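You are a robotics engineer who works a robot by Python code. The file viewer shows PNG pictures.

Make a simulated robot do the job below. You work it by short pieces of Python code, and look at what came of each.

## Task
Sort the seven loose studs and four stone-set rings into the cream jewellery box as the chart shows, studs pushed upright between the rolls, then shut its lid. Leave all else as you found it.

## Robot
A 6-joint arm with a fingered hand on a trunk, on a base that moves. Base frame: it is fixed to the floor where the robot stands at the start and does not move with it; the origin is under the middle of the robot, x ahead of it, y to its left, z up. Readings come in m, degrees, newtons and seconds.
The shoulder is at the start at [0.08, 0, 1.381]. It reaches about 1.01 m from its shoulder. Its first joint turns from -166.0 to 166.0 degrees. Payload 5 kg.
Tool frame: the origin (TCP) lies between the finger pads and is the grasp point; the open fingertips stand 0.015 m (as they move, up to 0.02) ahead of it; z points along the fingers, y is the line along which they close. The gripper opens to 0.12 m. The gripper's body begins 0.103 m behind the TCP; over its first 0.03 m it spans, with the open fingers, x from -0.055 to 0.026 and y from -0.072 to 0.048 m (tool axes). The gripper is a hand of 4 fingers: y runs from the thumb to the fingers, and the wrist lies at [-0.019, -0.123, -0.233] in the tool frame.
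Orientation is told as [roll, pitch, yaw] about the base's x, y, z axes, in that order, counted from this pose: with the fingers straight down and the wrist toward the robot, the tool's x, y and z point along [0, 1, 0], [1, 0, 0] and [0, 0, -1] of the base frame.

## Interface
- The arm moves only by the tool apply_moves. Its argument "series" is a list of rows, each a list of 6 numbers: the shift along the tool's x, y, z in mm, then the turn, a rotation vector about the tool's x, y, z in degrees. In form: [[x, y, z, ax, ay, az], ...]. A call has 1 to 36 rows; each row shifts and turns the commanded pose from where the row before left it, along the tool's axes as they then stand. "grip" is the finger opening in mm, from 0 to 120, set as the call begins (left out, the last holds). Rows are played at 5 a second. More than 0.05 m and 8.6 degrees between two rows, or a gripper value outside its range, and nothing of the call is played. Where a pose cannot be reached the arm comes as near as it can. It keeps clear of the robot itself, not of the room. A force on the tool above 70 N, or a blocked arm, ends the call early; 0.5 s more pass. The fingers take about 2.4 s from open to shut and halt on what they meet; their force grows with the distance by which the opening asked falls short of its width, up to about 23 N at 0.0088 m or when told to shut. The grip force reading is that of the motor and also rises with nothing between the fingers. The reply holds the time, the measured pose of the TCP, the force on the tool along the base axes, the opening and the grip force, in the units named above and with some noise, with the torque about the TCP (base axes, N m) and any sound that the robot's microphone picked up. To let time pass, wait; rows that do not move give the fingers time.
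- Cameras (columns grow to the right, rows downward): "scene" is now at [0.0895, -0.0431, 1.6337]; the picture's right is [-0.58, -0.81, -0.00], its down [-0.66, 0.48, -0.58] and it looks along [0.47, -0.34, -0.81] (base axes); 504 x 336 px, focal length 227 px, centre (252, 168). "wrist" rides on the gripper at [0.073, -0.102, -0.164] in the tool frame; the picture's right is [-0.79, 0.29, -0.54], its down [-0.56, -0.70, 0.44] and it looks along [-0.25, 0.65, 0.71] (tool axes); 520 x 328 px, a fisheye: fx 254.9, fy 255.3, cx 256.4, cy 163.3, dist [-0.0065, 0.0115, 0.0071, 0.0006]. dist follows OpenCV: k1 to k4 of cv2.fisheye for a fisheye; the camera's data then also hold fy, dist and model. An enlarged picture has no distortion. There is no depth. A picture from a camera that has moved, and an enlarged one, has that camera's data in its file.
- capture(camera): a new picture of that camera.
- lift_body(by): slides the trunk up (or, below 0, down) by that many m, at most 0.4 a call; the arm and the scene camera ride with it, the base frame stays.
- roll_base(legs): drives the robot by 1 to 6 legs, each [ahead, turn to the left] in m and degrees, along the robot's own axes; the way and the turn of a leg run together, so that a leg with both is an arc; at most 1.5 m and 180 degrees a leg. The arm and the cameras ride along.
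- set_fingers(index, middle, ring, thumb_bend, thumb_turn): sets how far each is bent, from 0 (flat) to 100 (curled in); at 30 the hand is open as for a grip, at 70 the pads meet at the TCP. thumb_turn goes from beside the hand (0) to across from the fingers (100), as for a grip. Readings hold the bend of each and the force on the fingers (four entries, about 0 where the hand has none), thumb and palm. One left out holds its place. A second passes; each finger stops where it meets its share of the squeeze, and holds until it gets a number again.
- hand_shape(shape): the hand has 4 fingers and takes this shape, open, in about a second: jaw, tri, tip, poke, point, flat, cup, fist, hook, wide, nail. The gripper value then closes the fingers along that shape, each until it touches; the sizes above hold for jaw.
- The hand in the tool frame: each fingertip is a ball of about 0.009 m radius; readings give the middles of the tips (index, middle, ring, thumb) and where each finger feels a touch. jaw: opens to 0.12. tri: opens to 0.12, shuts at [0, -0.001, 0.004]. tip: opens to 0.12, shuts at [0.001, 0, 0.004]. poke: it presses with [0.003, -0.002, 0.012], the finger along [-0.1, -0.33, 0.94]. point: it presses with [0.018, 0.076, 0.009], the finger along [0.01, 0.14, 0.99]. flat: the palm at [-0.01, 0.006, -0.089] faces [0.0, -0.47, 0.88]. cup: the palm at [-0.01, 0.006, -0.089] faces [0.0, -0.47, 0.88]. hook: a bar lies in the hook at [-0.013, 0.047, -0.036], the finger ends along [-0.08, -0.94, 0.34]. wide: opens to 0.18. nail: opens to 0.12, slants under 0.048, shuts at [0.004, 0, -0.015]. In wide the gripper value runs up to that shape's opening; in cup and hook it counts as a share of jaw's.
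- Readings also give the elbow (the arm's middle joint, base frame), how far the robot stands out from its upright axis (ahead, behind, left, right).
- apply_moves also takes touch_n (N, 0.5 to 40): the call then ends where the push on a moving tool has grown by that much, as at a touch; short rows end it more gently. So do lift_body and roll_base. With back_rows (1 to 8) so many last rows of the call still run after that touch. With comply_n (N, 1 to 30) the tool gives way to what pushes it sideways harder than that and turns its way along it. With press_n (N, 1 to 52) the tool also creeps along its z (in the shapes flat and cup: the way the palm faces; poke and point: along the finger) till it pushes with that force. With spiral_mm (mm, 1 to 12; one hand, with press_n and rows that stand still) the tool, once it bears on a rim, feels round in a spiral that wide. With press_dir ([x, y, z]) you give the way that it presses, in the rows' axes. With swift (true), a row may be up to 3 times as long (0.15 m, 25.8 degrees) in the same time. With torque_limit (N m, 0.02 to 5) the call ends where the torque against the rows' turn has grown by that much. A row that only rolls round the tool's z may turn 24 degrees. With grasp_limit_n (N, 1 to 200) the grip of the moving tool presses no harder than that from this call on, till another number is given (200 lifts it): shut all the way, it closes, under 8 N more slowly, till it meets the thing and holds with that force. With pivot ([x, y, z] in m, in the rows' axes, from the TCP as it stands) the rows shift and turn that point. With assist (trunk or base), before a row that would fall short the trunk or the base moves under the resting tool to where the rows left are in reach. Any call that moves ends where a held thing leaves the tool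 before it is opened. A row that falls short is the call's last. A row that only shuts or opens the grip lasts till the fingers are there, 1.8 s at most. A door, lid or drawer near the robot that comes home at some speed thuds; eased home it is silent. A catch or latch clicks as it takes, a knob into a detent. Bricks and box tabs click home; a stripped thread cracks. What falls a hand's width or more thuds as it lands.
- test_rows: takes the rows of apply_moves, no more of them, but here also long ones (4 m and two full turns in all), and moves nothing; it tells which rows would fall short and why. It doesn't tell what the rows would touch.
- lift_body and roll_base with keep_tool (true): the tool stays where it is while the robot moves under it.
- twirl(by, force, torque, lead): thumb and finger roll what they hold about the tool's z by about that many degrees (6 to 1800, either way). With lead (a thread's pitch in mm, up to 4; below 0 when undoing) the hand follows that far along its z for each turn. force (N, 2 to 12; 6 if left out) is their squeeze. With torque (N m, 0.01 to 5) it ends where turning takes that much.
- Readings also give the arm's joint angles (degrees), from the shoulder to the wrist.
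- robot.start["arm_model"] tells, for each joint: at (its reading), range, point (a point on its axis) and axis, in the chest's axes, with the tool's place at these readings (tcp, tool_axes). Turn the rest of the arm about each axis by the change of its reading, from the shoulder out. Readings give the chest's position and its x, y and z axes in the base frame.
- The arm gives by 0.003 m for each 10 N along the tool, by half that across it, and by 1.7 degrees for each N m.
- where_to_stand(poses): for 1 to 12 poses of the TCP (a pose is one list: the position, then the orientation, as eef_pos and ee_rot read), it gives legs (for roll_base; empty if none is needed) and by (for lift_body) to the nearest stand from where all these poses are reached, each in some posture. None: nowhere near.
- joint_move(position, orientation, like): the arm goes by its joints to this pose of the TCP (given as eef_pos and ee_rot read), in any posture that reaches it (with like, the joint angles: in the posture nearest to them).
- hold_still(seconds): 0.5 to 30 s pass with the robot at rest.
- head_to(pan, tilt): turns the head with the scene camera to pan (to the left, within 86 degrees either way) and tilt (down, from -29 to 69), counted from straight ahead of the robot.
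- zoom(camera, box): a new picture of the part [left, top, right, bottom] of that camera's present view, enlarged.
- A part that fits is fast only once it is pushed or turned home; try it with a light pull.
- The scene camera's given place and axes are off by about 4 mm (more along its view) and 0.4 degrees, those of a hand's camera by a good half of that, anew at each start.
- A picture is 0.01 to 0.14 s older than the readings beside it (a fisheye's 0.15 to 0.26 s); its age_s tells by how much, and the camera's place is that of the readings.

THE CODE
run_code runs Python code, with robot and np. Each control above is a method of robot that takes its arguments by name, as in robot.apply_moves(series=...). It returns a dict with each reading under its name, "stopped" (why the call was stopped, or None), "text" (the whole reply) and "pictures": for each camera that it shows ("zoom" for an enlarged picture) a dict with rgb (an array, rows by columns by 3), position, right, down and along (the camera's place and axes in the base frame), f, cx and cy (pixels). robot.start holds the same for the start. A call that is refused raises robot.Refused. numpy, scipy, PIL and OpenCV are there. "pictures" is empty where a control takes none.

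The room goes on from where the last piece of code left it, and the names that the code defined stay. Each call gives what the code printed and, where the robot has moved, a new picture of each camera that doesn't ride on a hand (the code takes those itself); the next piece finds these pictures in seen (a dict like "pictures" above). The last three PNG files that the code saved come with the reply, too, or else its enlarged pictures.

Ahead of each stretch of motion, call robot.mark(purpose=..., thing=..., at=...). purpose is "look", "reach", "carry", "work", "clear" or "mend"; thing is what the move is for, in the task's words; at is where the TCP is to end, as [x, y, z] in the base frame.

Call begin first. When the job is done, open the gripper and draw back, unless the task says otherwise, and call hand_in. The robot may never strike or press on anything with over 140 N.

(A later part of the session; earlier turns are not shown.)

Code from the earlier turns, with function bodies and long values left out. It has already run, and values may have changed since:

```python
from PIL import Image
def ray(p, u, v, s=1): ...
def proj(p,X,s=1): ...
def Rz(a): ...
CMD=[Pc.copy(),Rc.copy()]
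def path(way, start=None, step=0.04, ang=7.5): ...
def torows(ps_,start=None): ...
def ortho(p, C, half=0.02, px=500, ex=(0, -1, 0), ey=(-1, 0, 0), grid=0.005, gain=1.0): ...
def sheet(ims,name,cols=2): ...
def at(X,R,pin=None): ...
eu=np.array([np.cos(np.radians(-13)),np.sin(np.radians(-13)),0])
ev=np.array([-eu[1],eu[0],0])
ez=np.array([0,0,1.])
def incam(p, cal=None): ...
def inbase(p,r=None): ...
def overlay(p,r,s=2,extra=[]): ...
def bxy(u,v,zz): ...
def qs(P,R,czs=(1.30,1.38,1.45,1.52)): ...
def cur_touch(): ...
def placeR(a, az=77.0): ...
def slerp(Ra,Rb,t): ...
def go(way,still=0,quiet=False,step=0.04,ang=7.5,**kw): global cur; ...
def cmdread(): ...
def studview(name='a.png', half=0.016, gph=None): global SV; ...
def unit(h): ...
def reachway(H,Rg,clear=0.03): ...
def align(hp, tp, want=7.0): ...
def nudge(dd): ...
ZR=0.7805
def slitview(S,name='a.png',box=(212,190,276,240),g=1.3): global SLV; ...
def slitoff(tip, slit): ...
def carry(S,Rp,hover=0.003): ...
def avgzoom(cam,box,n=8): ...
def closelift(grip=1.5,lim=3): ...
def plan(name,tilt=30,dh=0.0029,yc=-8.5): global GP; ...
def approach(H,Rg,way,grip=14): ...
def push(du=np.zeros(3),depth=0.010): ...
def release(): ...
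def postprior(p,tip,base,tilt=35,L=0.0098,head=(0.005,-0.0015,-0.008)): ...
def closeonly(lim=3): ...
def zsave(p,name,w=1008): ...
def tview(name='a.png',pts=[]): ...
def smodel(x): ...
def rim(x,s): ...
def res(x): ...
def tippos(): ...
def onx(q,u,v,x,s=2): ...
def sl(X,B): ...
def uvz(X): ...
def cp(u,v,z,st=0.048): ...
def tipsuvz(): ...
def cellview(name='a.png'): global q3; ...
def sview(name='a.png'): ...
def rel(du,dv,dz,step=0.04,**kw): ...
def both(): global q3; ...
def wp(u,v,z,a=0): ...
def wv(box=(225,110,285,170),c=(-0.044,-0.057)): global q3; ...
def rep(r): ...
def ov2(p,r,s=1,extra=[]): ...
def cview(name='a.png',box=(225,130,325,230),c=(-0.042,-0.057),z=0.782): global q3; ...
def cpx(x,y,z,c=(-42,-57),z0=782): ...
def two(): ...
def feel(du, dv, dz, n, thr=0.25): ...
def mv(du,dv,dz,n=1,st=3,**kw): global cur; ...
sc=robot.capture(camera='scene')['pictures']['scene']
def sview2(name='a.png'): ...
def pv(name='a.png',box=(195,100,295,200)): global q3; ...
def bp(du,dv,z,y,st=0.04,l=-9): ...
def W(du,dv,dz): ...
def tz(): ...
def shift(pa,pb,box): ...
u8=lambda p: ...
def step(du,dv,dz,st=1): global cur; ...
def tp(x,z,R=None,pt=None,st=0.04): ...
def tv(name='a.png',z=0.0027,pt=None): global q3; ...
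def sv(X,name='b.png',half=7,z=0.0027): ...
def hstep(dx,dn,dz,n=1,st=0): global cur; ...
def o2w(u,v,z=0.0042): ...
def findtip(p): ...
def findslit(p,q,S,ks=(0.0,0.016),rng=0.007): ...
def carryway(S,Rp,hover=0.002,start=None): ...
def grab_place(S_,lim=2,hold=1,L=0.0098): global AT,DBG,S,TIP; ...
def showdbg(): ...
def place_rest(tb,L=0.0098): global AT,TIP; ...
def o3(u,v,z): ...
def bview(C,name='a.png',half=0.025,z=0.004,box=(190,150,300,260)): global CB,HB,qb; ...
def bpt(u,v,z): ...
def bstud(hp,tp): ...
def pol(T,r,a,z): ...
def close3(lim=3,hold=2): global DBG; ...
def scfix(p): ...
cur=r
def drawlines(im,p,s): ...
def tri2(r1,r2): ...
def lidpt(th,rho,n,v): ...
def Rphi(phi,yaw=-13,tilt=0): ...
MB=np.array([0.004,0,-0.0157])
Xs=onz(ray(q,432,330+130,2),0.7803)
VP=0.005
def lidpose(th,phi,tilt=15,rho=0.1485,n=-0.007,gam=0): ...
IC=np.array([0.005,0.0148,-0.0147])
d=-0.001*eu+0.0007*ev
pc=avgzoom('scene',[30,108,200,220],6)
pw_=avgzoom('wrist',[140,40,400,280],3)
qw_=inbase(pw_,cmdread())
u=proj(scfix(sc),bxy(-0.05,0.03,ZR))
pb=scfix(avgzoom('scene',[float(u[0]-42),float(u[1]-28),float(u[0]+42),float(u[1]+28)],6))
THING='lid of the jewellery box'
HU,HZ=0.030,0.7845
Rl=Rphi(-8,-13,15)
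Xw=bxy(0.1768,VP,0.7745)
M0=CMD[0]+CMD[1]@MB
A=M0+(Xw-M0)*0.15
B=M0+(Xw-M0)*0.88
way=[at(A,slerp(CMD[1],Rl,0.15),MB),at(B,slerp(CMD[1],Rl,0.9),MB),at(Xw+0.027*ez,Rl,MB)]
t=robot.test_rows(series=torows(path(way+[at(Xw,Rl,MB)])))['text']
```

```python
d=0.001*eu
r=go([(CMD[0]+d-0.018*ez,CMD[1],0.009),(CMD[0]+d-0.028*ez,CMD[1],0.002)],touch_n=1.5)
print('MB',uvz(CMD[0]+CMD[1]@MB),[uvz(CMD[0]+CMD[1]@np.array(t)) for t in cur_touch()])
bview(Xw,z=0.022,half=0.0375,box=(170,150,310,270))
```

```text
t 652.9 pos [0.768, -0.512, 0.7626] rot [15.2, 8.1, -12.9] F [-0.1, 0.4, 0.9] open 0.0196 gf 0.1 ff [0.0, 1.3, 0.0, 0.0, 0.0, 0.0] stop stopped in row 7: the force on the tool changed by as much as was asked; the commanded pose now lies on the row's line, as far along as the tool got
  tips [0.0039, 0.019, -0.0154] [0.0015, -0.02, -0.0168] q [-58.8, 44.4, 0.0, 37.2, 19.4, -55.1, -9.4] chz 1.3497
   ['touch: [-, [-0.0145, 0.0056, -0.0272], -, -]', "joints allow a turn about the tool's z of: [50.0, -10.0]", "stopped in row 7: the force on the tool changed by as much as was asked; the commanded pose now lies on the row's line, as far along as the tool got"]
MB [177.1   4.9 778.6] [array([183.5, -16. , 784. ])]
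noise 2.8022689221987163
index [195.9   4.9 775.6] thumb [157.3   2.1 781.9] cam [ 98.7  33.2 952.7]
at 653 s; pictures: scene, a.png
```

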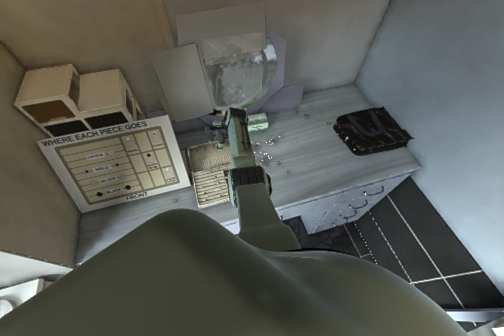

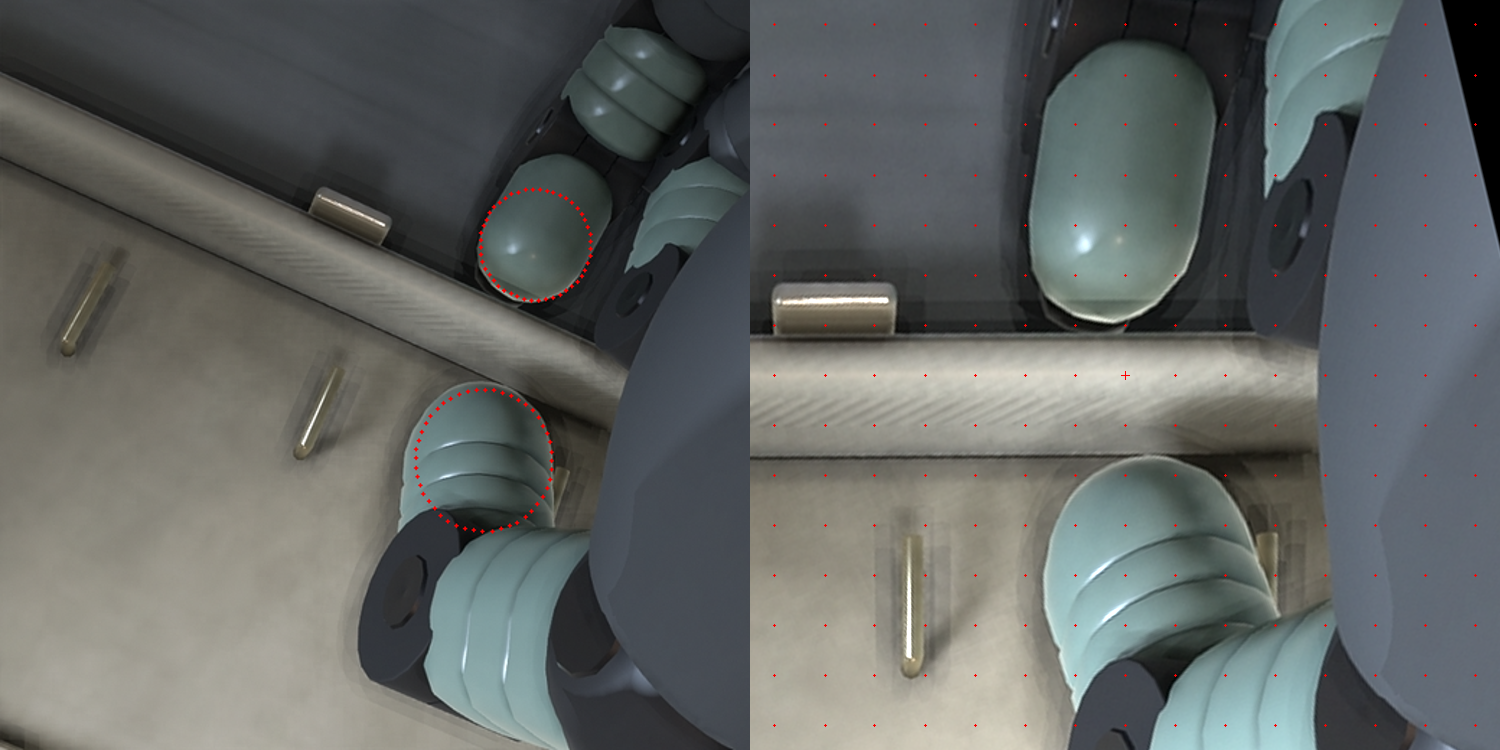

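```python
Rl=Rphi(-8,-13,7);M0=CMD[0]+CMD[1]@MB;X0=bxy(0.1778,VP,M0[2])
r=go([at(X0,Rl,MB),at(X0-0.004*ez,Rl,MB)+(0.001,)],touch_n=1.2)
print('MB',uvz(CMD[0]+CMD[1]@MB),[uvz(CMD[0]+CMD[1]@np.array(t)) for t in cur_touch()])
r=go([(CMD[0]+0.0005*ez,CMD[1])],grip=0,grasp_limit_n=5,still=4)
print('MB',uvz(CMD[0]+CMD[1]@MB),[uvz(CMD[0]+CMD[1]@np.array(t)) for t in cur_touch()])
bview(Xw,z=0.022,half=0.0375,box=(170,150,310,270))
```

```text
t 654.9 pos [0.7686, -0.5137, 0.7604] rot [7.1, 7.7, -12.7] F [-1.2, -0.4, 1.1] open 0.02 gf 0.0 ff [0.1, 0.1, 0.0, 0.0, 1.7, 0.1] stop stopped in row 6: the force on the tool changed by as much as was asked; the commanded pose now lies on the row's line, as far along as the tool got
  tips [0.0039, 0.019, -0.0154] [0.0027, -0.0194, -0.0155] q [-61.4, 43.4, 0.0, 40.0, 10.2, -55.1, -6.4] chz 1.3497
   ['touch: [-, -, -, [-0.0022, -0.0119, -0.0078]]', "joints allow a turn about the tool's z of: [50.0, -20.0]", "stopped in row 6: the force on the tool changed by as much as was asked; the commanded pose now lies on the row's line, as far along as the tool got"]
MB [177.9   5.6 776.3] [array([165. ,   0.4, 769.4])]
t 657.0 pos [0.769, -0.5138, 0.7606] rot [7.1, 7.7, -12.7] F [2.2, -0.6, 2.9] open 0.0032 gf 4.3 ff [5.0, 0.0, 0.0, 0.0, 5.1, 0.0] stop None
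  tips [0.0047, 0.0104, -0.0131] [0.0034, -0.0128, -0.0168] q [-61.4, 43.5, 0.0, 40.0, 10.2, -55.1, -6.4] chz 1.3497
   ['mean force: [1.4, -0.39, 2.3]', 'touch: [[0.0005, 0.0037, -0.0078], -, -, [0.0002, -0.005, -0.0137]]', "joints allow a turn about the tool's z of: [50.0, -20.0]"]
MB [178.1   5.6 776.7] [array([180.7,   3.2, 768. ]), array([172.8,   2.1, 774.9])]
noise 1.50385394833382
index [188.    6.7 772.8] thumb [165.5   4.8 779.4] cam [ 97.5  56.1 944.6]
at 657 s; pictures: scene, a.png
```

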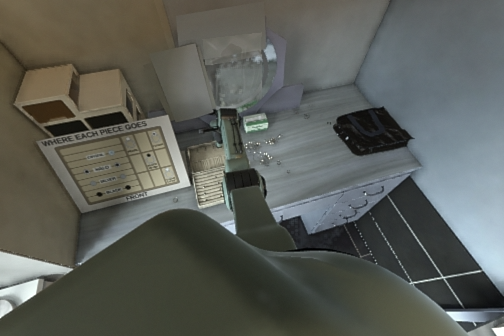

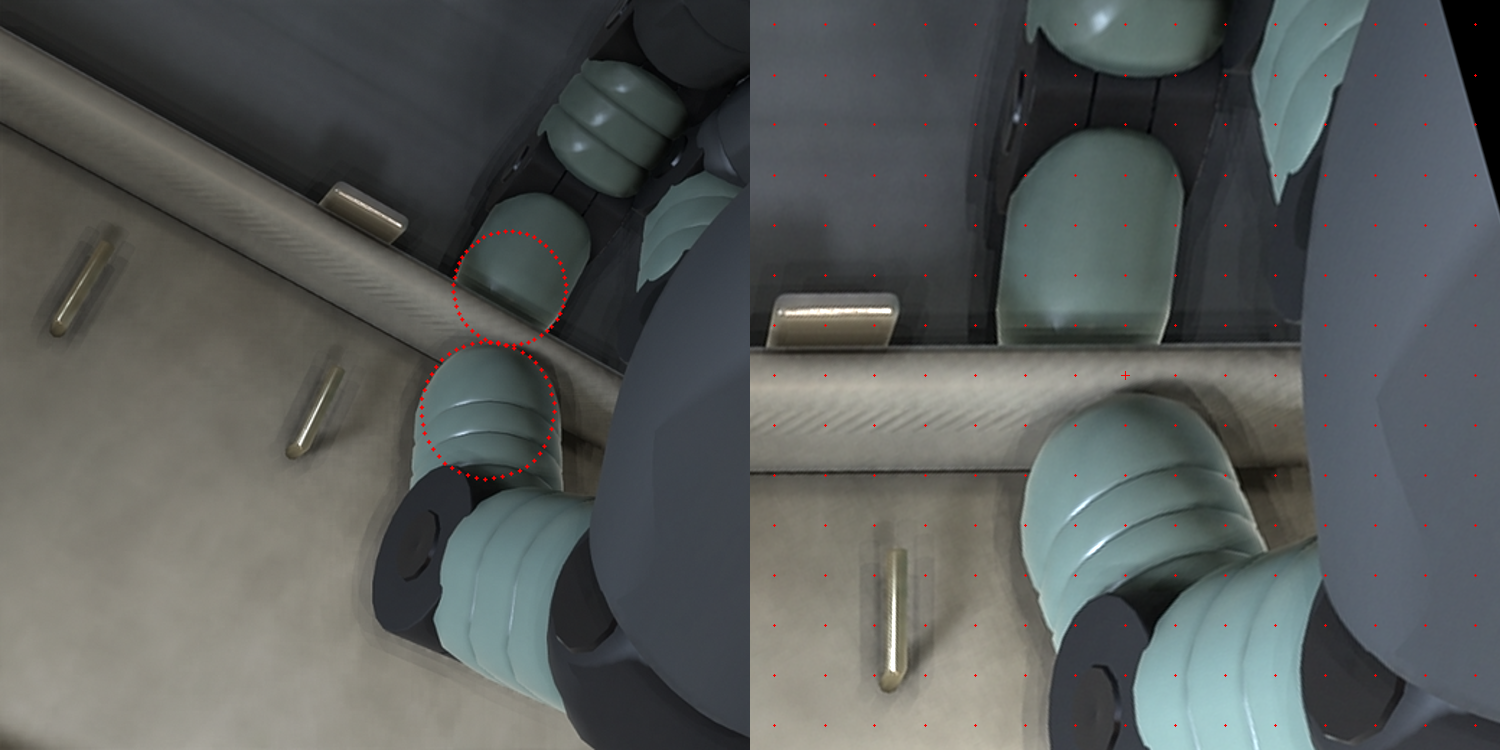

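```python
HU=0.029
M0=CMD[0]+CMD[1]@MB;m=uvz(M0)*1e-3;RHO=np.hypot(m[0]-HU,m[2]-HZ);AL0=np.degrees(np.arctan2(m[2]-HZ,m[0]-HU));VM=m[1];print(RHO,AL0,VM)
def arc(D,dr=0.0):
    phi=min(83,-8+D*91/108);tilt=7+8*min(1,D/55)
    return at(lidpt(AL0+D,RHO+dr,0,VM),Rphi(phi,-13,tilt),MB)
full_=[arc(D) for D in (2,6,12,18,24,30,36,42,48,54,59,64,68,72,76,80,84,88,92,96,100,104,108)]
t=robot.test_rows(series=torows(path(full_)))['text'];print(t[:300])
def rep(r):
    F=np.array(r.get('mean force',r.get('force')) if ('mean force' in r or 'force' in r) else [0,0,0])
    print('MB',uvz(CMD[0]+CMD[1]@MB),'F uvz',np.round([F@eu,F@ev,F[2]],2),'touch',[uvz(CMD[0]+CMD[1]@np.array(t)) for t in cur_touch()])
def wv(name='a.png'):
    p=robot.zoom(camera='wrist',box=[170,150,310,270])['pictures']['zoom']
    u=proj(scfix(sc),bxy(0.02,0.03,0.84));p2_=avgzoom('scene',[float(u[0]-66),float(u[1]-44),float(u[0]+66),float(u[1]+44)],3)
    sheet([overlay(p,cur,1,extra=cur_touch()).resize((672,672),Image.BICUBIC),Image.fromarray(np.clip(p2_['rgb']*1.3,0,255).astype('u1')).resize((1008,672),Image.BICUBIC)],name)
if t.startswith('every'):
    robot.mark(purpose='work',thing=THING,at=list(full_[-1][0]))
    r=go(full_[:6],still=2);rep(r);wv()
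```

```text
0.14930388474517334 -2.994634865806704 0.0056
every row is in reach
fingertips at the last pose, as now bent (base frame): [[0.592, -0.469, 0.939], [0.54, -0.487, 0.931], [0.532, -0.508, 0.928], [0.587, -0.47, 0.916]]
t 658.8 pos [0.7609, -0.5099, 0.8357] rot [11.4, -17.2, -13.4] F [0.2, 0.1, -1.4] open 0.0024 gf 4.9 ff [4.4, 0.0, 0.0, 0.0, 5.3, 0.0] stop None
  tips [0.0053, 0.0096, -0.0136] [0.0028, -0.0146, -0.0153] q [-58.9, 23.6, 0.0, 76.6, 20.5, -48.2, -11.5] chz 1.3503
   ['mean force: [-0.16, 0.1, -0.42]', 'touch: [[0.0002, 0.0012, -0.0072], -, -, [0.0042, -0.0059, -0.0176]]', "joints allow a turn about the tool's z of: [120.0, -70.0]"]
MB [162.3   5.9 851.8] F uvz [-0.18  0.06 -0.42] touch [array([166.1,   3.9, 843.5]), array([156.1,   5.8, 851.9])]
noise 1.1309239929984827
at 659 s; pictures: scene
```

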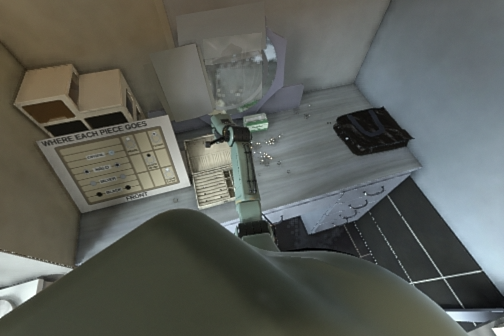

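View /workdir/runs/start0/a.png

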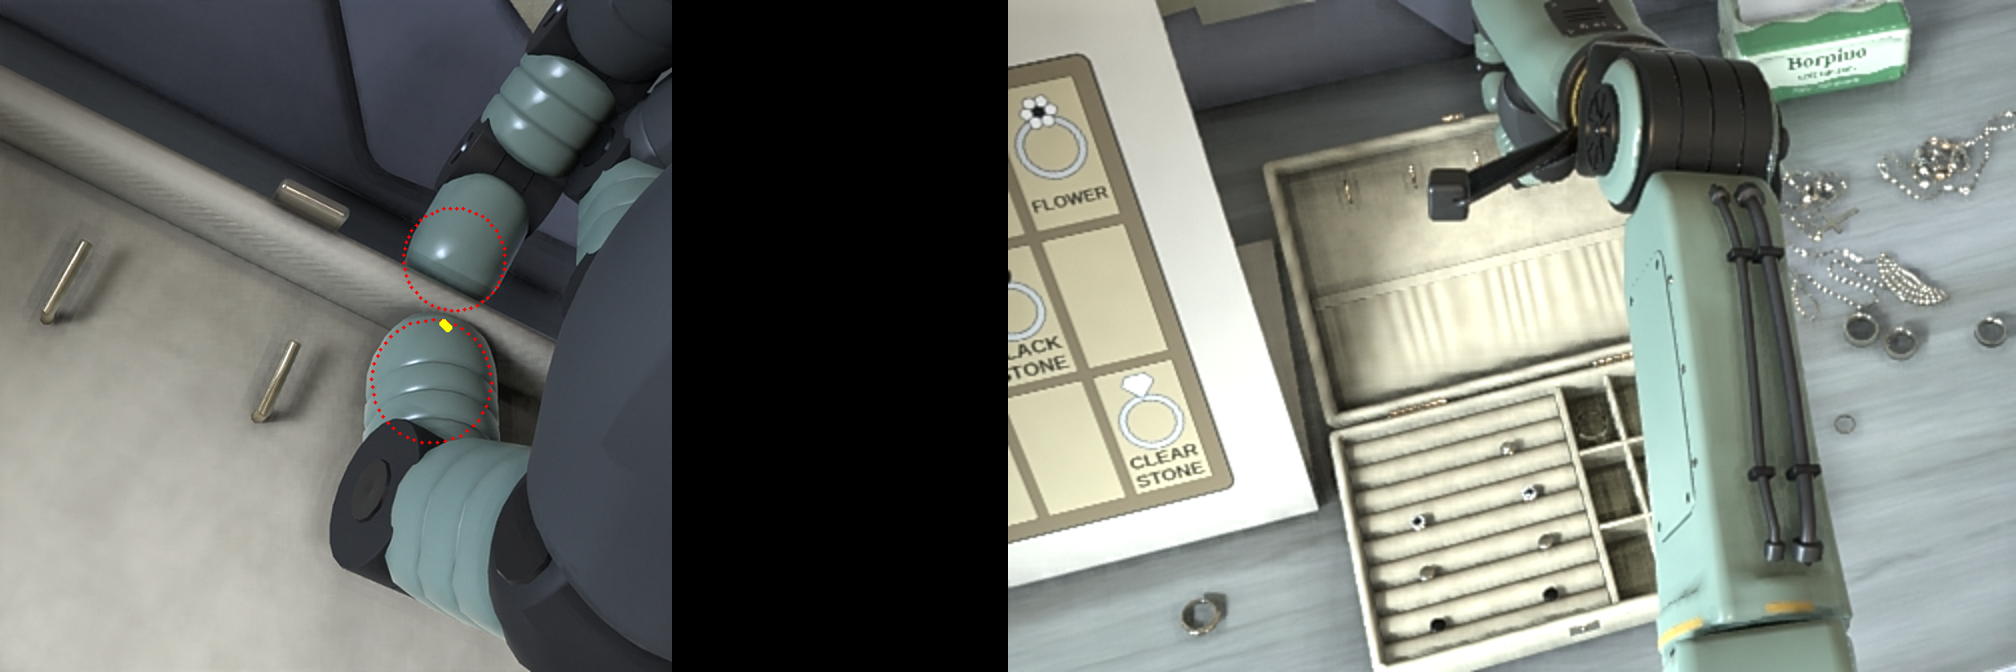

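```python
def wv(name='a.png',C=None):
    p=robot.zoom(camera='wrist',box=[170,150,310,270])['pictures']['zoom']
    u=proj(scfix(sc),bxy(0.0,0.03,0.84) if C is None else C);p2_=avgzoom('scene',[float(u[0]-66),float(u[1]-44),float(u[0]+66),float(u[1]+44)],3)
    M=Image.new('RGB',(1500,600));M.paste(overlay(p,cur,1,extra=cur_touch()).resize((600,600),Image.BICUBIC),(0,0));M.paste(Image.fromarray(np.clip(p2_['rgb']*1.3,0,255).astype('u1')).resize((900,600),Image.BICUBIC),(600,0));M.save(name)
r=go(full_[6:16],still=2);rep(r);wv()
```

```text
t 661.4 pos [0.6738, -0.4893, 0.9236] rot [15.0, -59.2, -13.2] F [0.6, 0.1, -2.3] open 0.0028 gf 4.7 ff [4.2, 0.0, 0.1, 0.0, 6.3, 0.1] stop None
  tips [0.0053, 0.0096, -0.0136] [0.0024, -0.0153, -0.0165] q [-53.9, 1.0, 0.0, 93.3, 97.5, -24.6, -87.4] chz 1.3503
   ['mean force: [-0.14, -0.36, -1.95]', 'touch: [[-0.0007, 0.003, -0.0074], -, -, [0.004, -0.0081, -0.0178]]', "joints allow a turn about the tool's z of: [10.0, -150.0]"]
MB [ 63.1   5.7 930.7] F uvz [-0.06 -0.38 -1.95] touch [array([ 72.6,   3.3, 928.6]), array([ 57.3,   5.2, 924.8])]
noise 1.1330088696207794
at 661 s; pictures: scene, a.png
```

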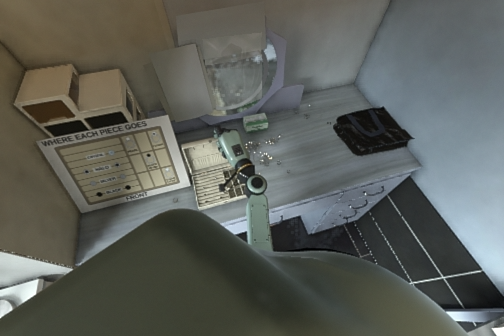

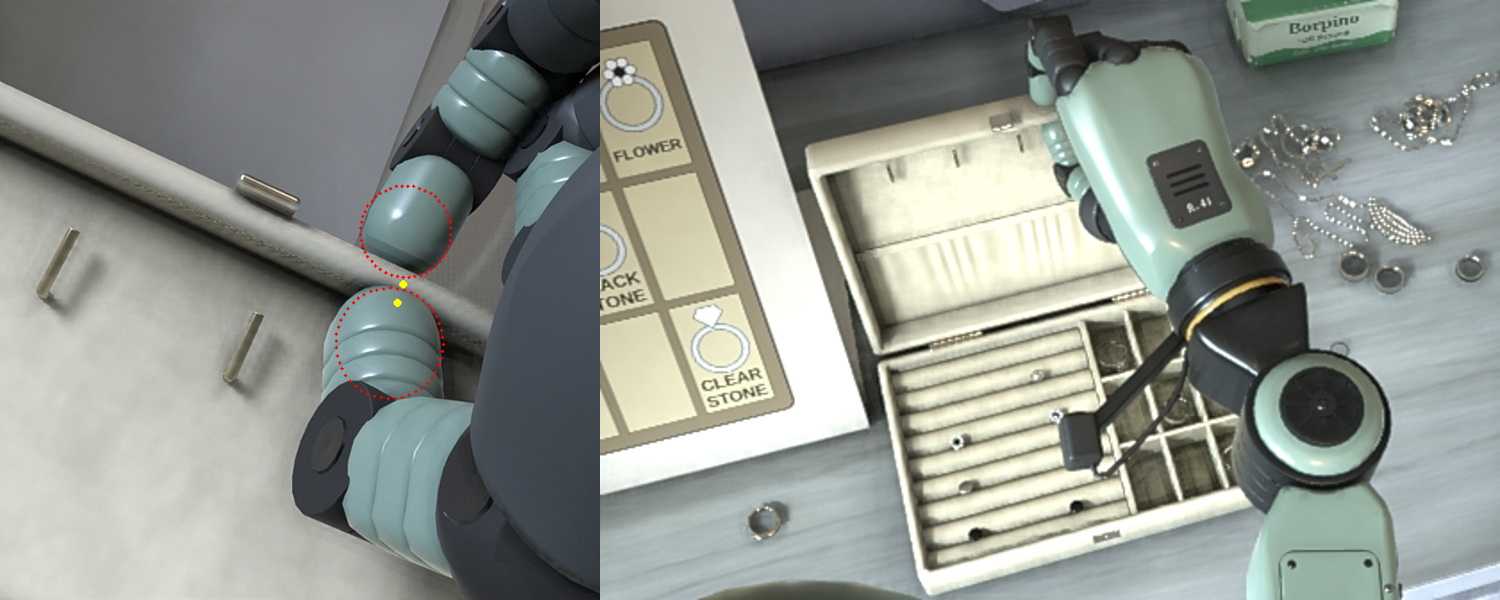

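```python
r=go([arc(D,-0.0018) for D in (84,88,92,96,100,104,108,111)],still=2);rep(r);wv()
```

```text
t 663.5 pos [0.5977, -0.4733, 0.9282] rot [14.9, -83.2, -13.0] F [-0.1, 2.5, 5.2] open 0.0032 gf 5.0 ff [10.8, 0.0, 0.0, 0.0, 4.7, 0.1] stop None
  tips [0.0051, 0.0127, -0.0132] [0.0033, -0.0138, -0.0169] q [-51.2, -4.5, 0.0, 82.2, 147.0, -51.1, -139.9] chz 1.3495
   ['mean force: [0.2, 2.32, 5.76]', 'touch: [[-0.0013, 0.0064, -0.0048], -, -, [0.0038, -0.0071, -0.0178]]', "joints allow a turn about the tool's z of: [10.0, -110.0]"]
MB [-16.3   5.1 926.9] F uvz [-0.33  2.31  5.76] touch [array([ -3.7,   2.8, 931.8]), array([-19.1,   4.4, 920.1])]
noise 1.1308829885725509
at 664 s; pictures: scene, a.png
```

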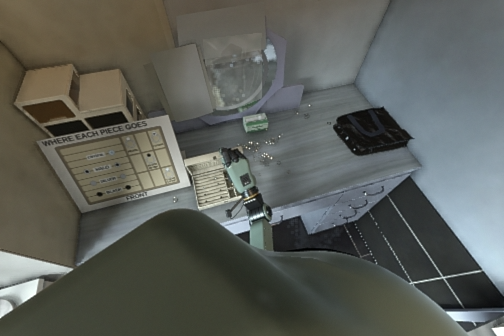

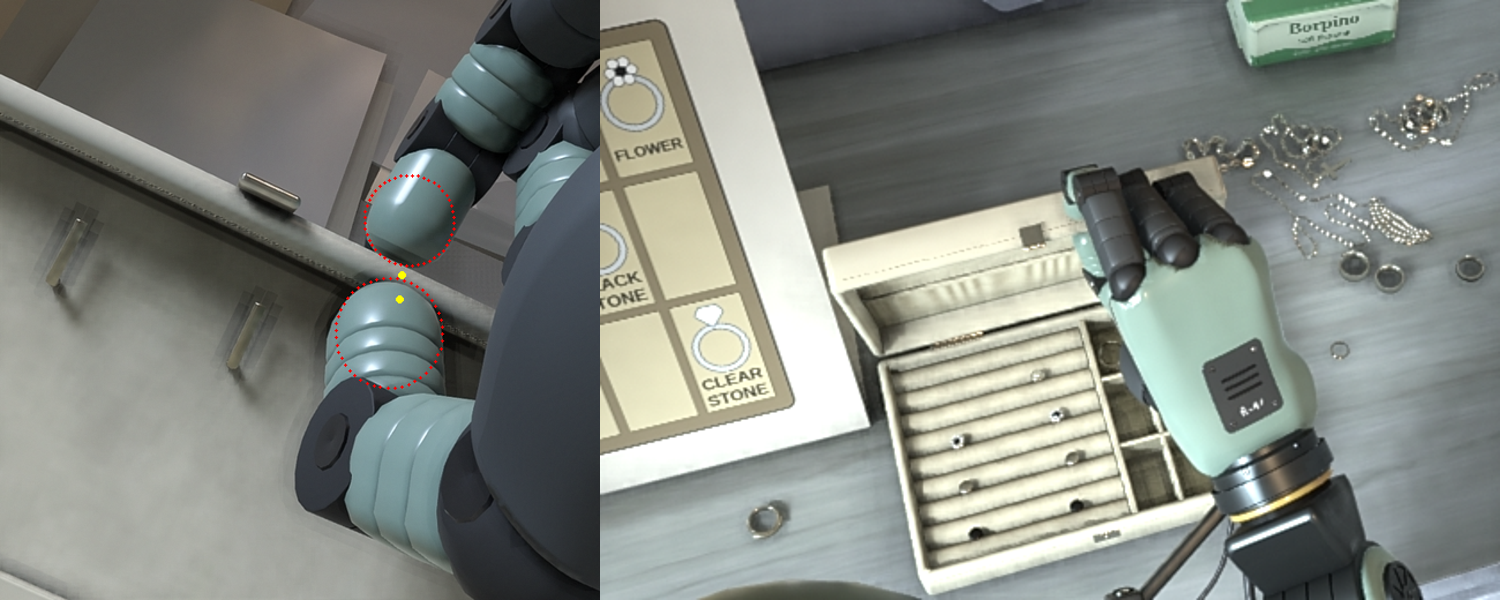

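```python
def Tw(w):
    k=np.clip((w-20)/28,0,1);return np.array([0.003*(1-k),-(w/2+10.3)*1e-3,-0.0169+k*0.020])
def polar(X):
    m=uvz(X)*1e-3;return np.degrees(np.arctan2(m[2]-HZ,m[0]-HU)),np.hypot(m[0]-HU,m[2]-HZ),m[1]
al,rho,vt=polar(CMD[0]+CMD[1]@Tw(7));print(al,rho,vt)
way=[]
for k,(da,dr) in enumerate(((1,-0.003),(3,-0.007),(5.5,-0.009),(8,-0.009),(10.5,-0.009),(13,-0.008))):
    w=min(60,5+(k+1)*9.2);way.append(at(lidpt(al+da,rho+dr,0,vt),Rz(0.8*(k+1))@Rphi(83-0.9*(k+1),-13,15),Tw(w)))
print([uvz(w[0]) for w in way],uvz(CMD[0]))
t=robot.test_rows(series=torows(path(way)))['text'];print(t[:200])
if t.startswith('every'):
    robot.mark(purpose='work',thing=THING,at=list(way[-1][0]))
    r=go(way,grip=60,still=2);rep(r);print(polar(CMD[0]+CMD[1]@np.array(r['fingertips'][3])),r['fingertips']);wv()
```

```text
110.39988642522245 0.13741852131354057 0.0038
[array([ -0.7,   5.5, 924.5]), array([ -5. ,   5.5, 923.7]), array([-14.7,   4.8, 924.9]), array([-24.9,   3.9, 927.9]), array([-32.7,   3.3, 930.4]), array([-36.5,   3.5, 932.5])] [ -0.2   5.3 925. ]
every row is in reach
fingertips at the last pose, as now bent (base frame): [[0.551, -0.463, 0.946], [0.498, -0.486, 0.941], [0.491, -0.507, 0.939], [0.543, -0.464, 0.921]]
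t 666.8 pos [0.562, -0.4674, 0.93] rot [15.8, -77.1, -9.1] F [-0.8, 0.7, -0.4] open 0.0606 gf 0.0 ff [0.1, 0.0, 0.1, 0.1, 0.2, 0.0] stop None
  tips [-0.0001, 0.0391, -0.0048] [0.0008, -0.0407, -0.0031] q [-45.5, -9.6, 0.0, 91.9, 131.5, -49.8, -121.5] chz 1.3504
   ['mean force: [-0.12, 0.26, -0.19]', "joints allow a turn about the tool's z of: [30.0, -120.0]"]
MB [-52.    1.5 935.1] F uvz [-0.18  0.23 -0.19] touch []
(np.float64(125.55774636541395), np.float64(0.13275481158888375), np.float64(0.002)) [[-0.0001, 0.0391, -0.0048], [-0.0123, -0.004, -0.0557], [-0.033, -0.0089, -0.0655], [0.0008, -0.0407, -0.0031]]
noise 1.128917561891881
at 667 s; pictures: scene, a.png
```

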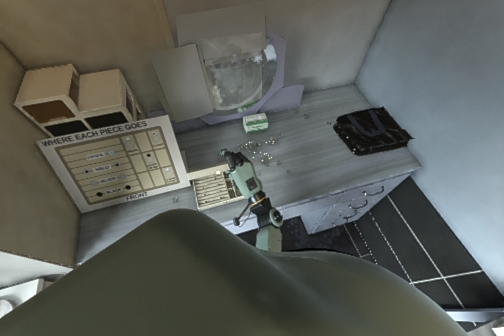

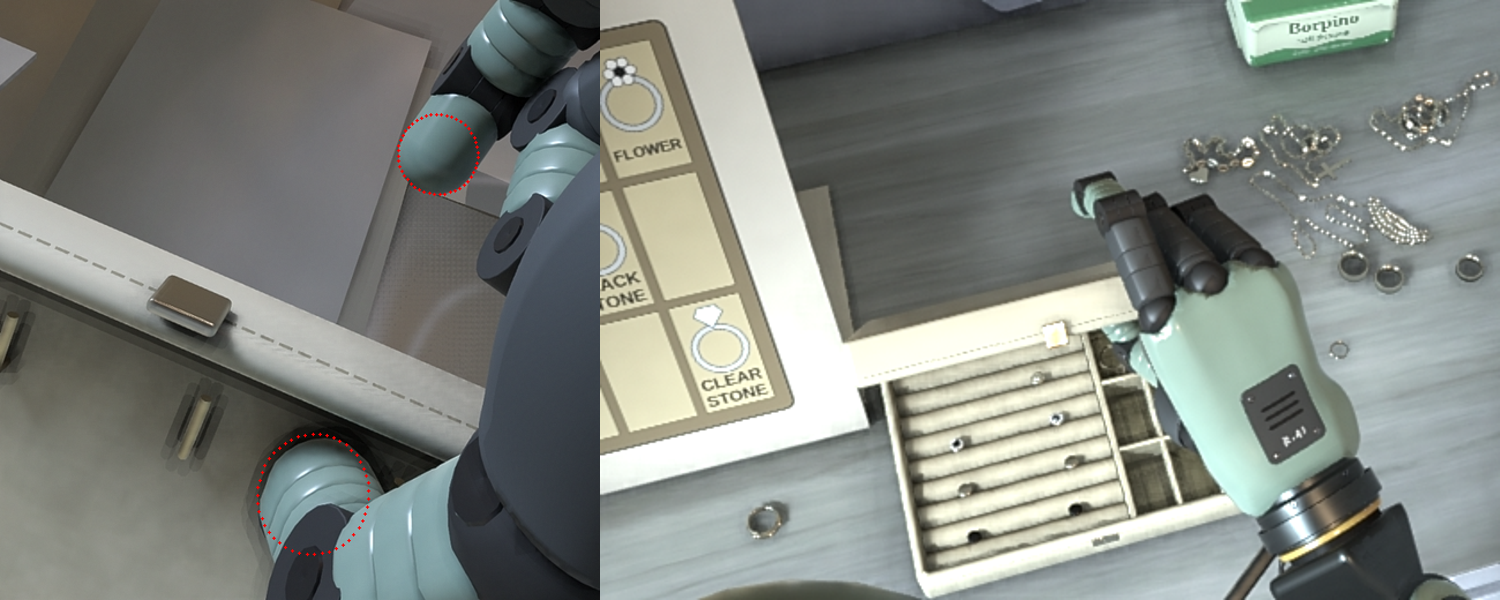

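```python
p=robot.zoom(camera='wrist',box=[170,150,310,300])['pictures']['zoom'];overlay(p,cur,2).save('a.png');pth=p
TB=np.array([0.0008,-0.0407,-0.0031])
pp_=robot.zoom(camera='wrist',box=[170,150,310,270])['pictures']['zoom'];q=incam(pp_)
o,d=ray(q,305*520/600,577*520/600)
for t in np.arange(0.12,0.18,0.005):
    X=o+d*t;print(np.round(X,4),round(np.linalg.norm((X-TB)[1:])*1e3,1),'sigma',round(np.degrees(np.arctan2(TB[1]-X[1],TB[2]-X[2]))))
```

```text
[ 0.024  -0.0705 -0.0593] 63.6 sigma 28
[ 0.0219 -0.0692 -0.0549] 59.1 sigma 29
[ 0.0199 -0.0679 -0.0506] 54.7 sigma 30
[ 0.0178 -0.0666 -0.0462] 50.3 sigma 31
[ 0.0157 -0.0653 -0.0419] 45.9 sigma 32
[ 0.0137 -0.0639 -0.0375] 41.5 sigma 34
[ 0.0116 -0.0626 -0.0331] 37.2 sigma 36
[ 0.0095 -0.0613 -0.0288] 32.9 sigma 39
[ 0.0074 -0.06   -0.0244] 28.8 sigma 42
[ 0.0054 -0.0587 -0.0201] 24.7 sigma 47
[ 0.0033 -0.0574 -0.0157] 20.9 sigma 53
[ 0.0012 -0.0561 -0.0114] 17.4 sigma 62
at 667 s; pictures: a.png
```

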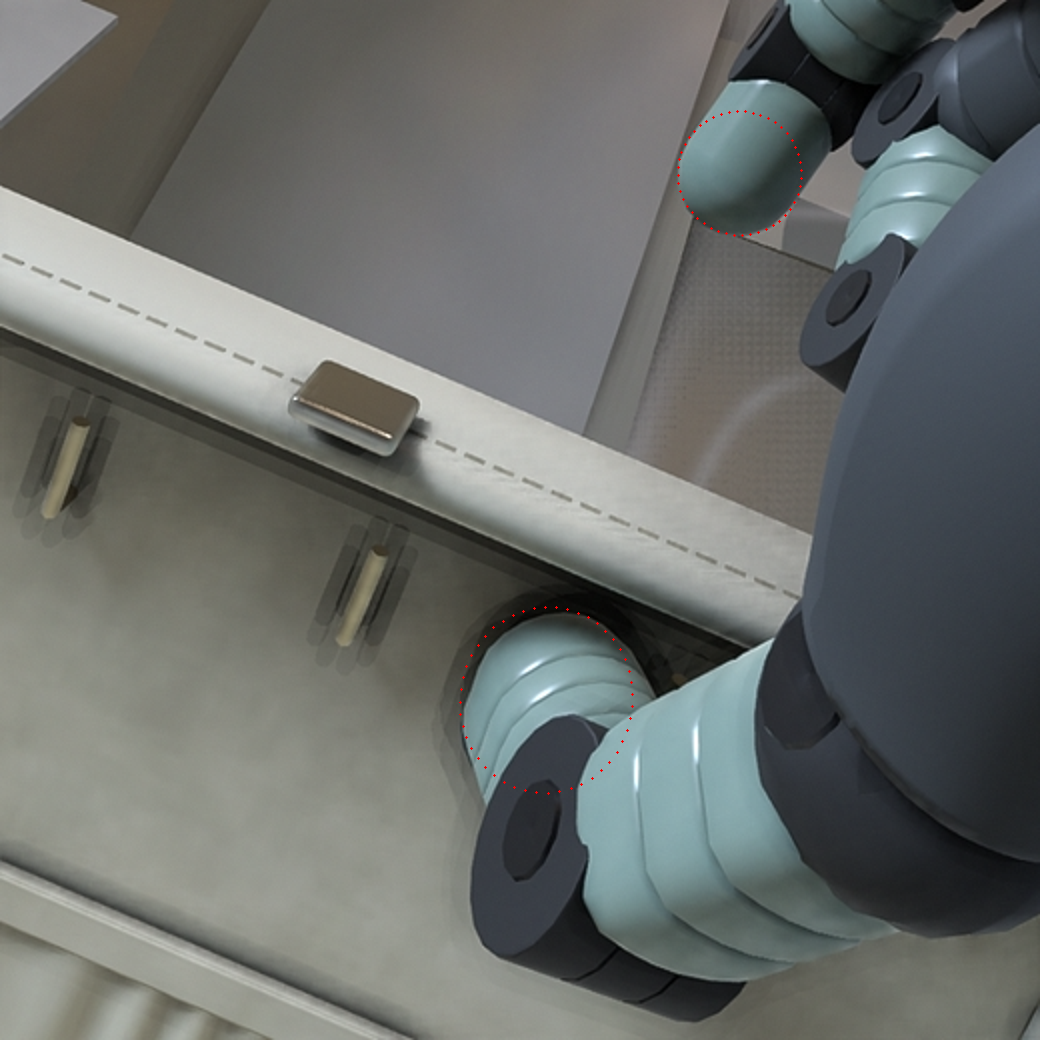

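```python
Cb=bxy(-0.07,0.06,ZR);u=proj(scfix(sc),Cb)
pb2=scfix(avgzoom('scene',[float(u[0]-33),float(u[1]-24),float(u[0]+33),float(u[1]+24)],6))
sheet([ortho(pb,Cb,0.10,750,ex=-ev,ey=-eu,grid=0.01,gain=1.1),ortho(pb2,Cb,0.10,750,ex=-ev,ey=-eu,grid=0.01,gain=1.1)],'a.png')
```

```text
noise 1.1289400077426088
at 667 s; pictures: a.png
```

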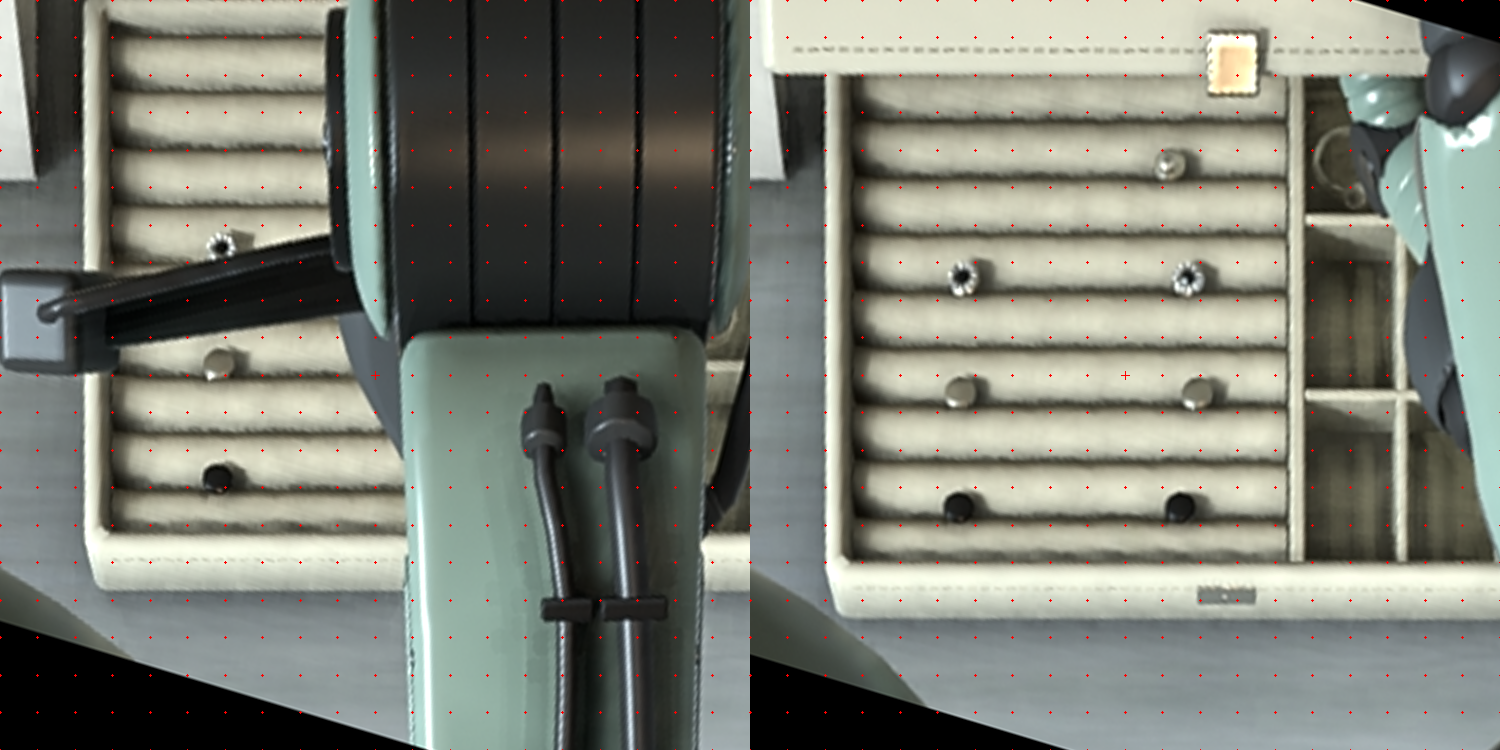

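```python
HU=0.0225
al,rho,vt=polar(CMD[0]+CMD[1]@TB);print(al,rho,vt)
def tpose(al,rho,phi,gam): return at(lidpt(al,rho,0,vt),Rz(gam)@Rphi(phi,-13,15),TB)
key=np.array([(al,rho,77.6,4.8),(135,0.132,70,11),(145,0.135,63,17),(155,0.139,56,22),(163,0.143,51,25),(168,0.147,49,26),(172,0.150,48,26)])
way=[tpose(a,*[np.interp(a,key[:,0],key[:,i]) for i in (1,2,3)]) for a in (127,132,137,142,147,152,157,161,165,168,170.5,172)]
def tend(u,z): return at(bxy(u*1e-3,vt,z*1e-3),way[-1][1],TB)
endw=[tend(-130,800),tend(-134,795),tend(-137,791.5),tend(-139,789),tend(-141,787),tend(-146,786)]
t=robot.test_rows(series=torows(path(way+endw)))['text'];print(t[:200],qs(*endw[-1],czs=(1.35,)))
if t.startswith('every'):
    robot.mark(purpose='work',thing=THING,at=list(endw[-1][0]))
    r=go(way,still=2);rep(r);print(uvz(CMD[0]+CMD[1]@np.array(r['fingertips'][3])));wv(C=bxy(-0.06,0.03,0.8))
```

```text
123.20994653364927 0.12908326769957454 0.002
every row is in reach
fingertips at the last pose, as now bent (base frame): [[0.506, -0.432, 0.845], [0.45, -0.47, 0.845], [0.449, -0.494, 0.844], [0.454, -0.442, 0.786]] [[-31, -10, 94, 88, -74, -85]]
t 669.9 pos [0.5034, -0.4388, 0.832] rot [15.2, -47.8, 12.7] F [-0.6, -0.4, -0.4] open 0.0606 gf 0.0 ff [0.0, 0.1, 0.0, 0.0, 0.6, 0.0] stop None
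  tips [-0.0001, 0.0391, -0.0048] [0.0002, -0.0408, -0.0052] q [-33.2, -8.0, 0.0, 95.5, 86.6, -71.3, -81.1] chz 1.3504
   ['mean force: [-0.18, 0.21, -0.51]', 'touch: [-, -, -, [0.0009, -0.033, -0.0098]]', "joints allow a turn about the tool's z of: [30.0, -90.0]"]
MB [-110.2   10.3  843.7] F uvz [-0.22  0.16 -0.51] touch [array([-125.1,    1.5,  814.9])]
[-126.9    1.2  806. ]
noise 1.1293631131348878
at 670 s; pictures: scene, a.png
```

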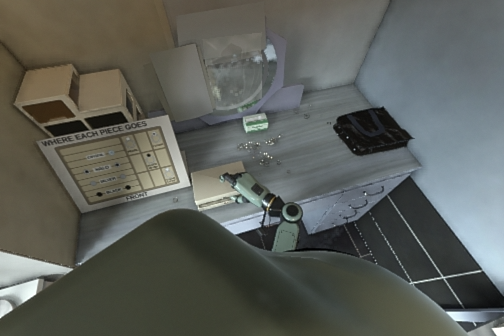

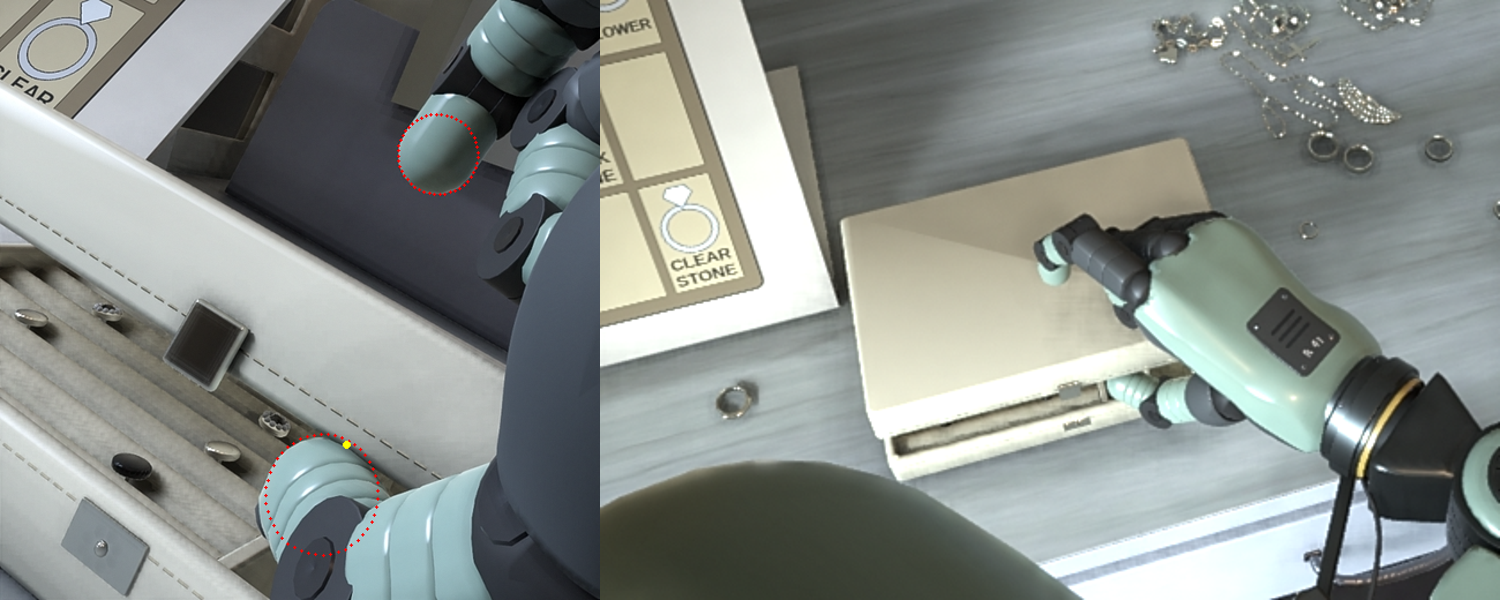

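```python
TB=np.array([0.0005,-0.0407,-0.004]);print(uvz(CMD[0]+CMD[1]@TB))
pts=[(-129.3,801,45),(-131.8,796.8,41),(-134.3,793.3,37.5),(-135.6,791.5,36),(-136.6,790,35),(-137.4,788.8,35),(-138.1,787.7,35),(-138.7,786.7,35),(-139.4,786,35),(-140.5,785.6,35),(-144,785.6,35)]
way=[at(bxy(u*1e-3,vt,z*1e-3),Rz(26)@Rphi(ph_,-13,15),TB) for u,z,ph_ in pts]
t=robot.test_rows(series=torows(path(way)))['text'];print(t[:200])
if t.startswith('every'):
    r=go(way,still=2,touch_n=4);rep(r);print(r['text'][-500:]);wv(C=bxy(-0.06,0.03,0.8))
```

```text
[-126.4    2.1  805.4]
every row is in reach
fingertips at the last pose, as now bent (base frame): [[0.52, -0.429, 0.832], [0.465, -0.467, 0.845], [0.464, -0.491, 0.846], [0.456, -0.444, 0.786]]
t 671.8 pos [0.4999, -0.4378, 0.8126] rot [14.6, -35.3, 13.2] F [0.6, 0.8, 2.3] open 0.0591 gf 0.1 ff [0.1, 0.1, 0.0, 0.0, 2.4, 0.1] stop stopped in row 6: the force on the tool changed by as much as was asked; the commanded pose now lies on the row's line, as far along as the tool got
  tips [-0.0001, 0.0391, -0.0048] [0.001, -0.0389, -0.007] q [-35.8, -7.8, 0.0, 100.8, 71.5, -71.1, -68.5] chz 1.3504
   ['touch: [-, -, -, [-0.004, -0.0411, -0.0003]]', "joints allow a turn about the tool's z of: [150.0, -80.0]", "stopped in row 6: the force on the tool changed by as much as was asked; the commanded pose now lies on the row's line, as far along as the tool got"]
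MB [-111.5   12.9  825.8] F uvz [0. 0. 0.] touch [array([-131.1,   -1.1,  788.3])]
]
joints allow a turn about the tool's z of: [150.0, -80.0]
trunk travel left (down, up): [-0.63, 0.21]
robot x, y, heading: [0.0499, -0.2621, -79.9]
stands out: [0.398, 0.296, 0.459, 0.338]
chest position: [0.0478, -0.2594, 1.3504]
chest axes: [[0.1785, -0.9839, 0.0001], [0.9839, 0.1785, 0.0001], [-0.0001, 0.0001, 1.0]]
head pan, tilt: [50.0, 58.0]
stopped in row 6: the force on the tool changed by as much as was asked; the commanded pose now lies on the row's line, as far along as the tool got
noise 1.129590833799849
at 672 s; pictures: scene, a.png
```

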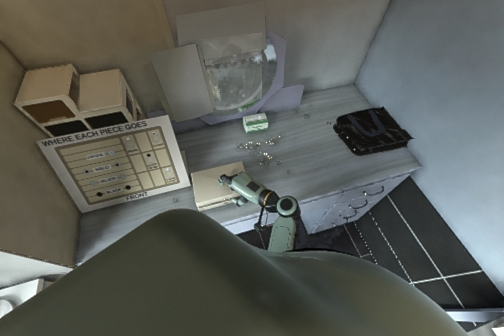

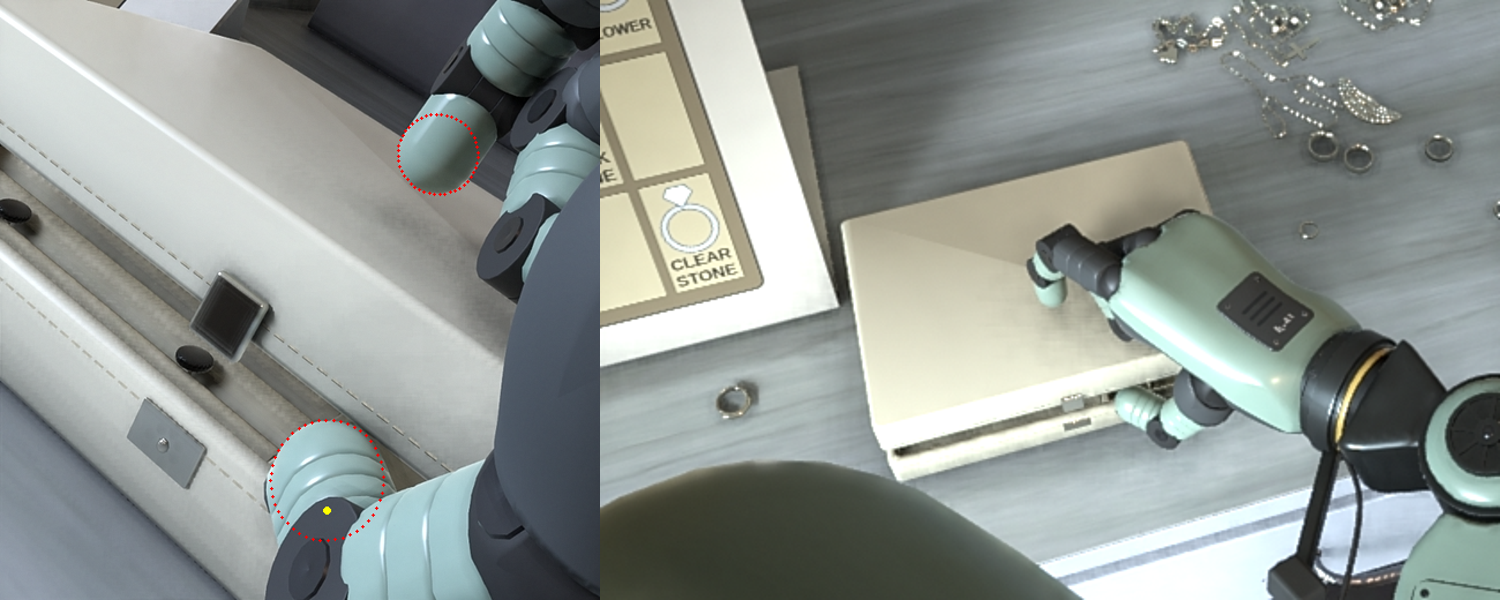

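```python
print(uvz(CMD[0]+CMD[1]@TB),uvz(CMD[0]+CMD[1]@np.array(cur['fingertips'][3])))
P0=CMD[0].copy();R_=CMD[1]
way=[(P0+(du*eu+dz*ez)*1e-3,R_) for du,dz in ((-1,0.5),(-1.8,0.3),(-2.5,-0.3),(-3.1,-1.1),(-3.7,-2),(-4.3,-2.8),(-5,-3.4),(-6,-3.8),(-9,-3.8))]
r=go(way,still=2,touch_n=4);rep(r);print([l for l in r['text'].split('\n') if 'sound' in l or 'hear' in l]);wv(C=bxy(-0.06,0.03,0.8))
```

```text
[-134.8    1.   792.3] [-134.9    0.6  795.9]
t 674.4 pos [0.4908, -0.4336, 0.8083] rot [15.1, -35.0, 12.9] F [-0.1, 0.9, -0.2] open 0.0603 gf 0.0 ff [0.0, 0.1, 0.1, 0.0, 0.0, 0.0] stop None
  tips [-0.0001, 0.0391, -0.0048] [0.0004, -0.04, -0.0056] q [-35.2, -8.7, 0.0, 101.2, 71.5, -71.7, -68.7] chz 1.3504
   ['mean force: [-0.39, -0.12, -0.04]', "joints allow a turn about the tool's z of: [150.0, -80.0]", 'heard: click']
MB [-120.8   13.7  821.8] F uvz [-0.35 -0.2  -0.04] touch []
['heard: click']
noise 1.1280922184725564
at 674 s; pictures: scene, a.png
```

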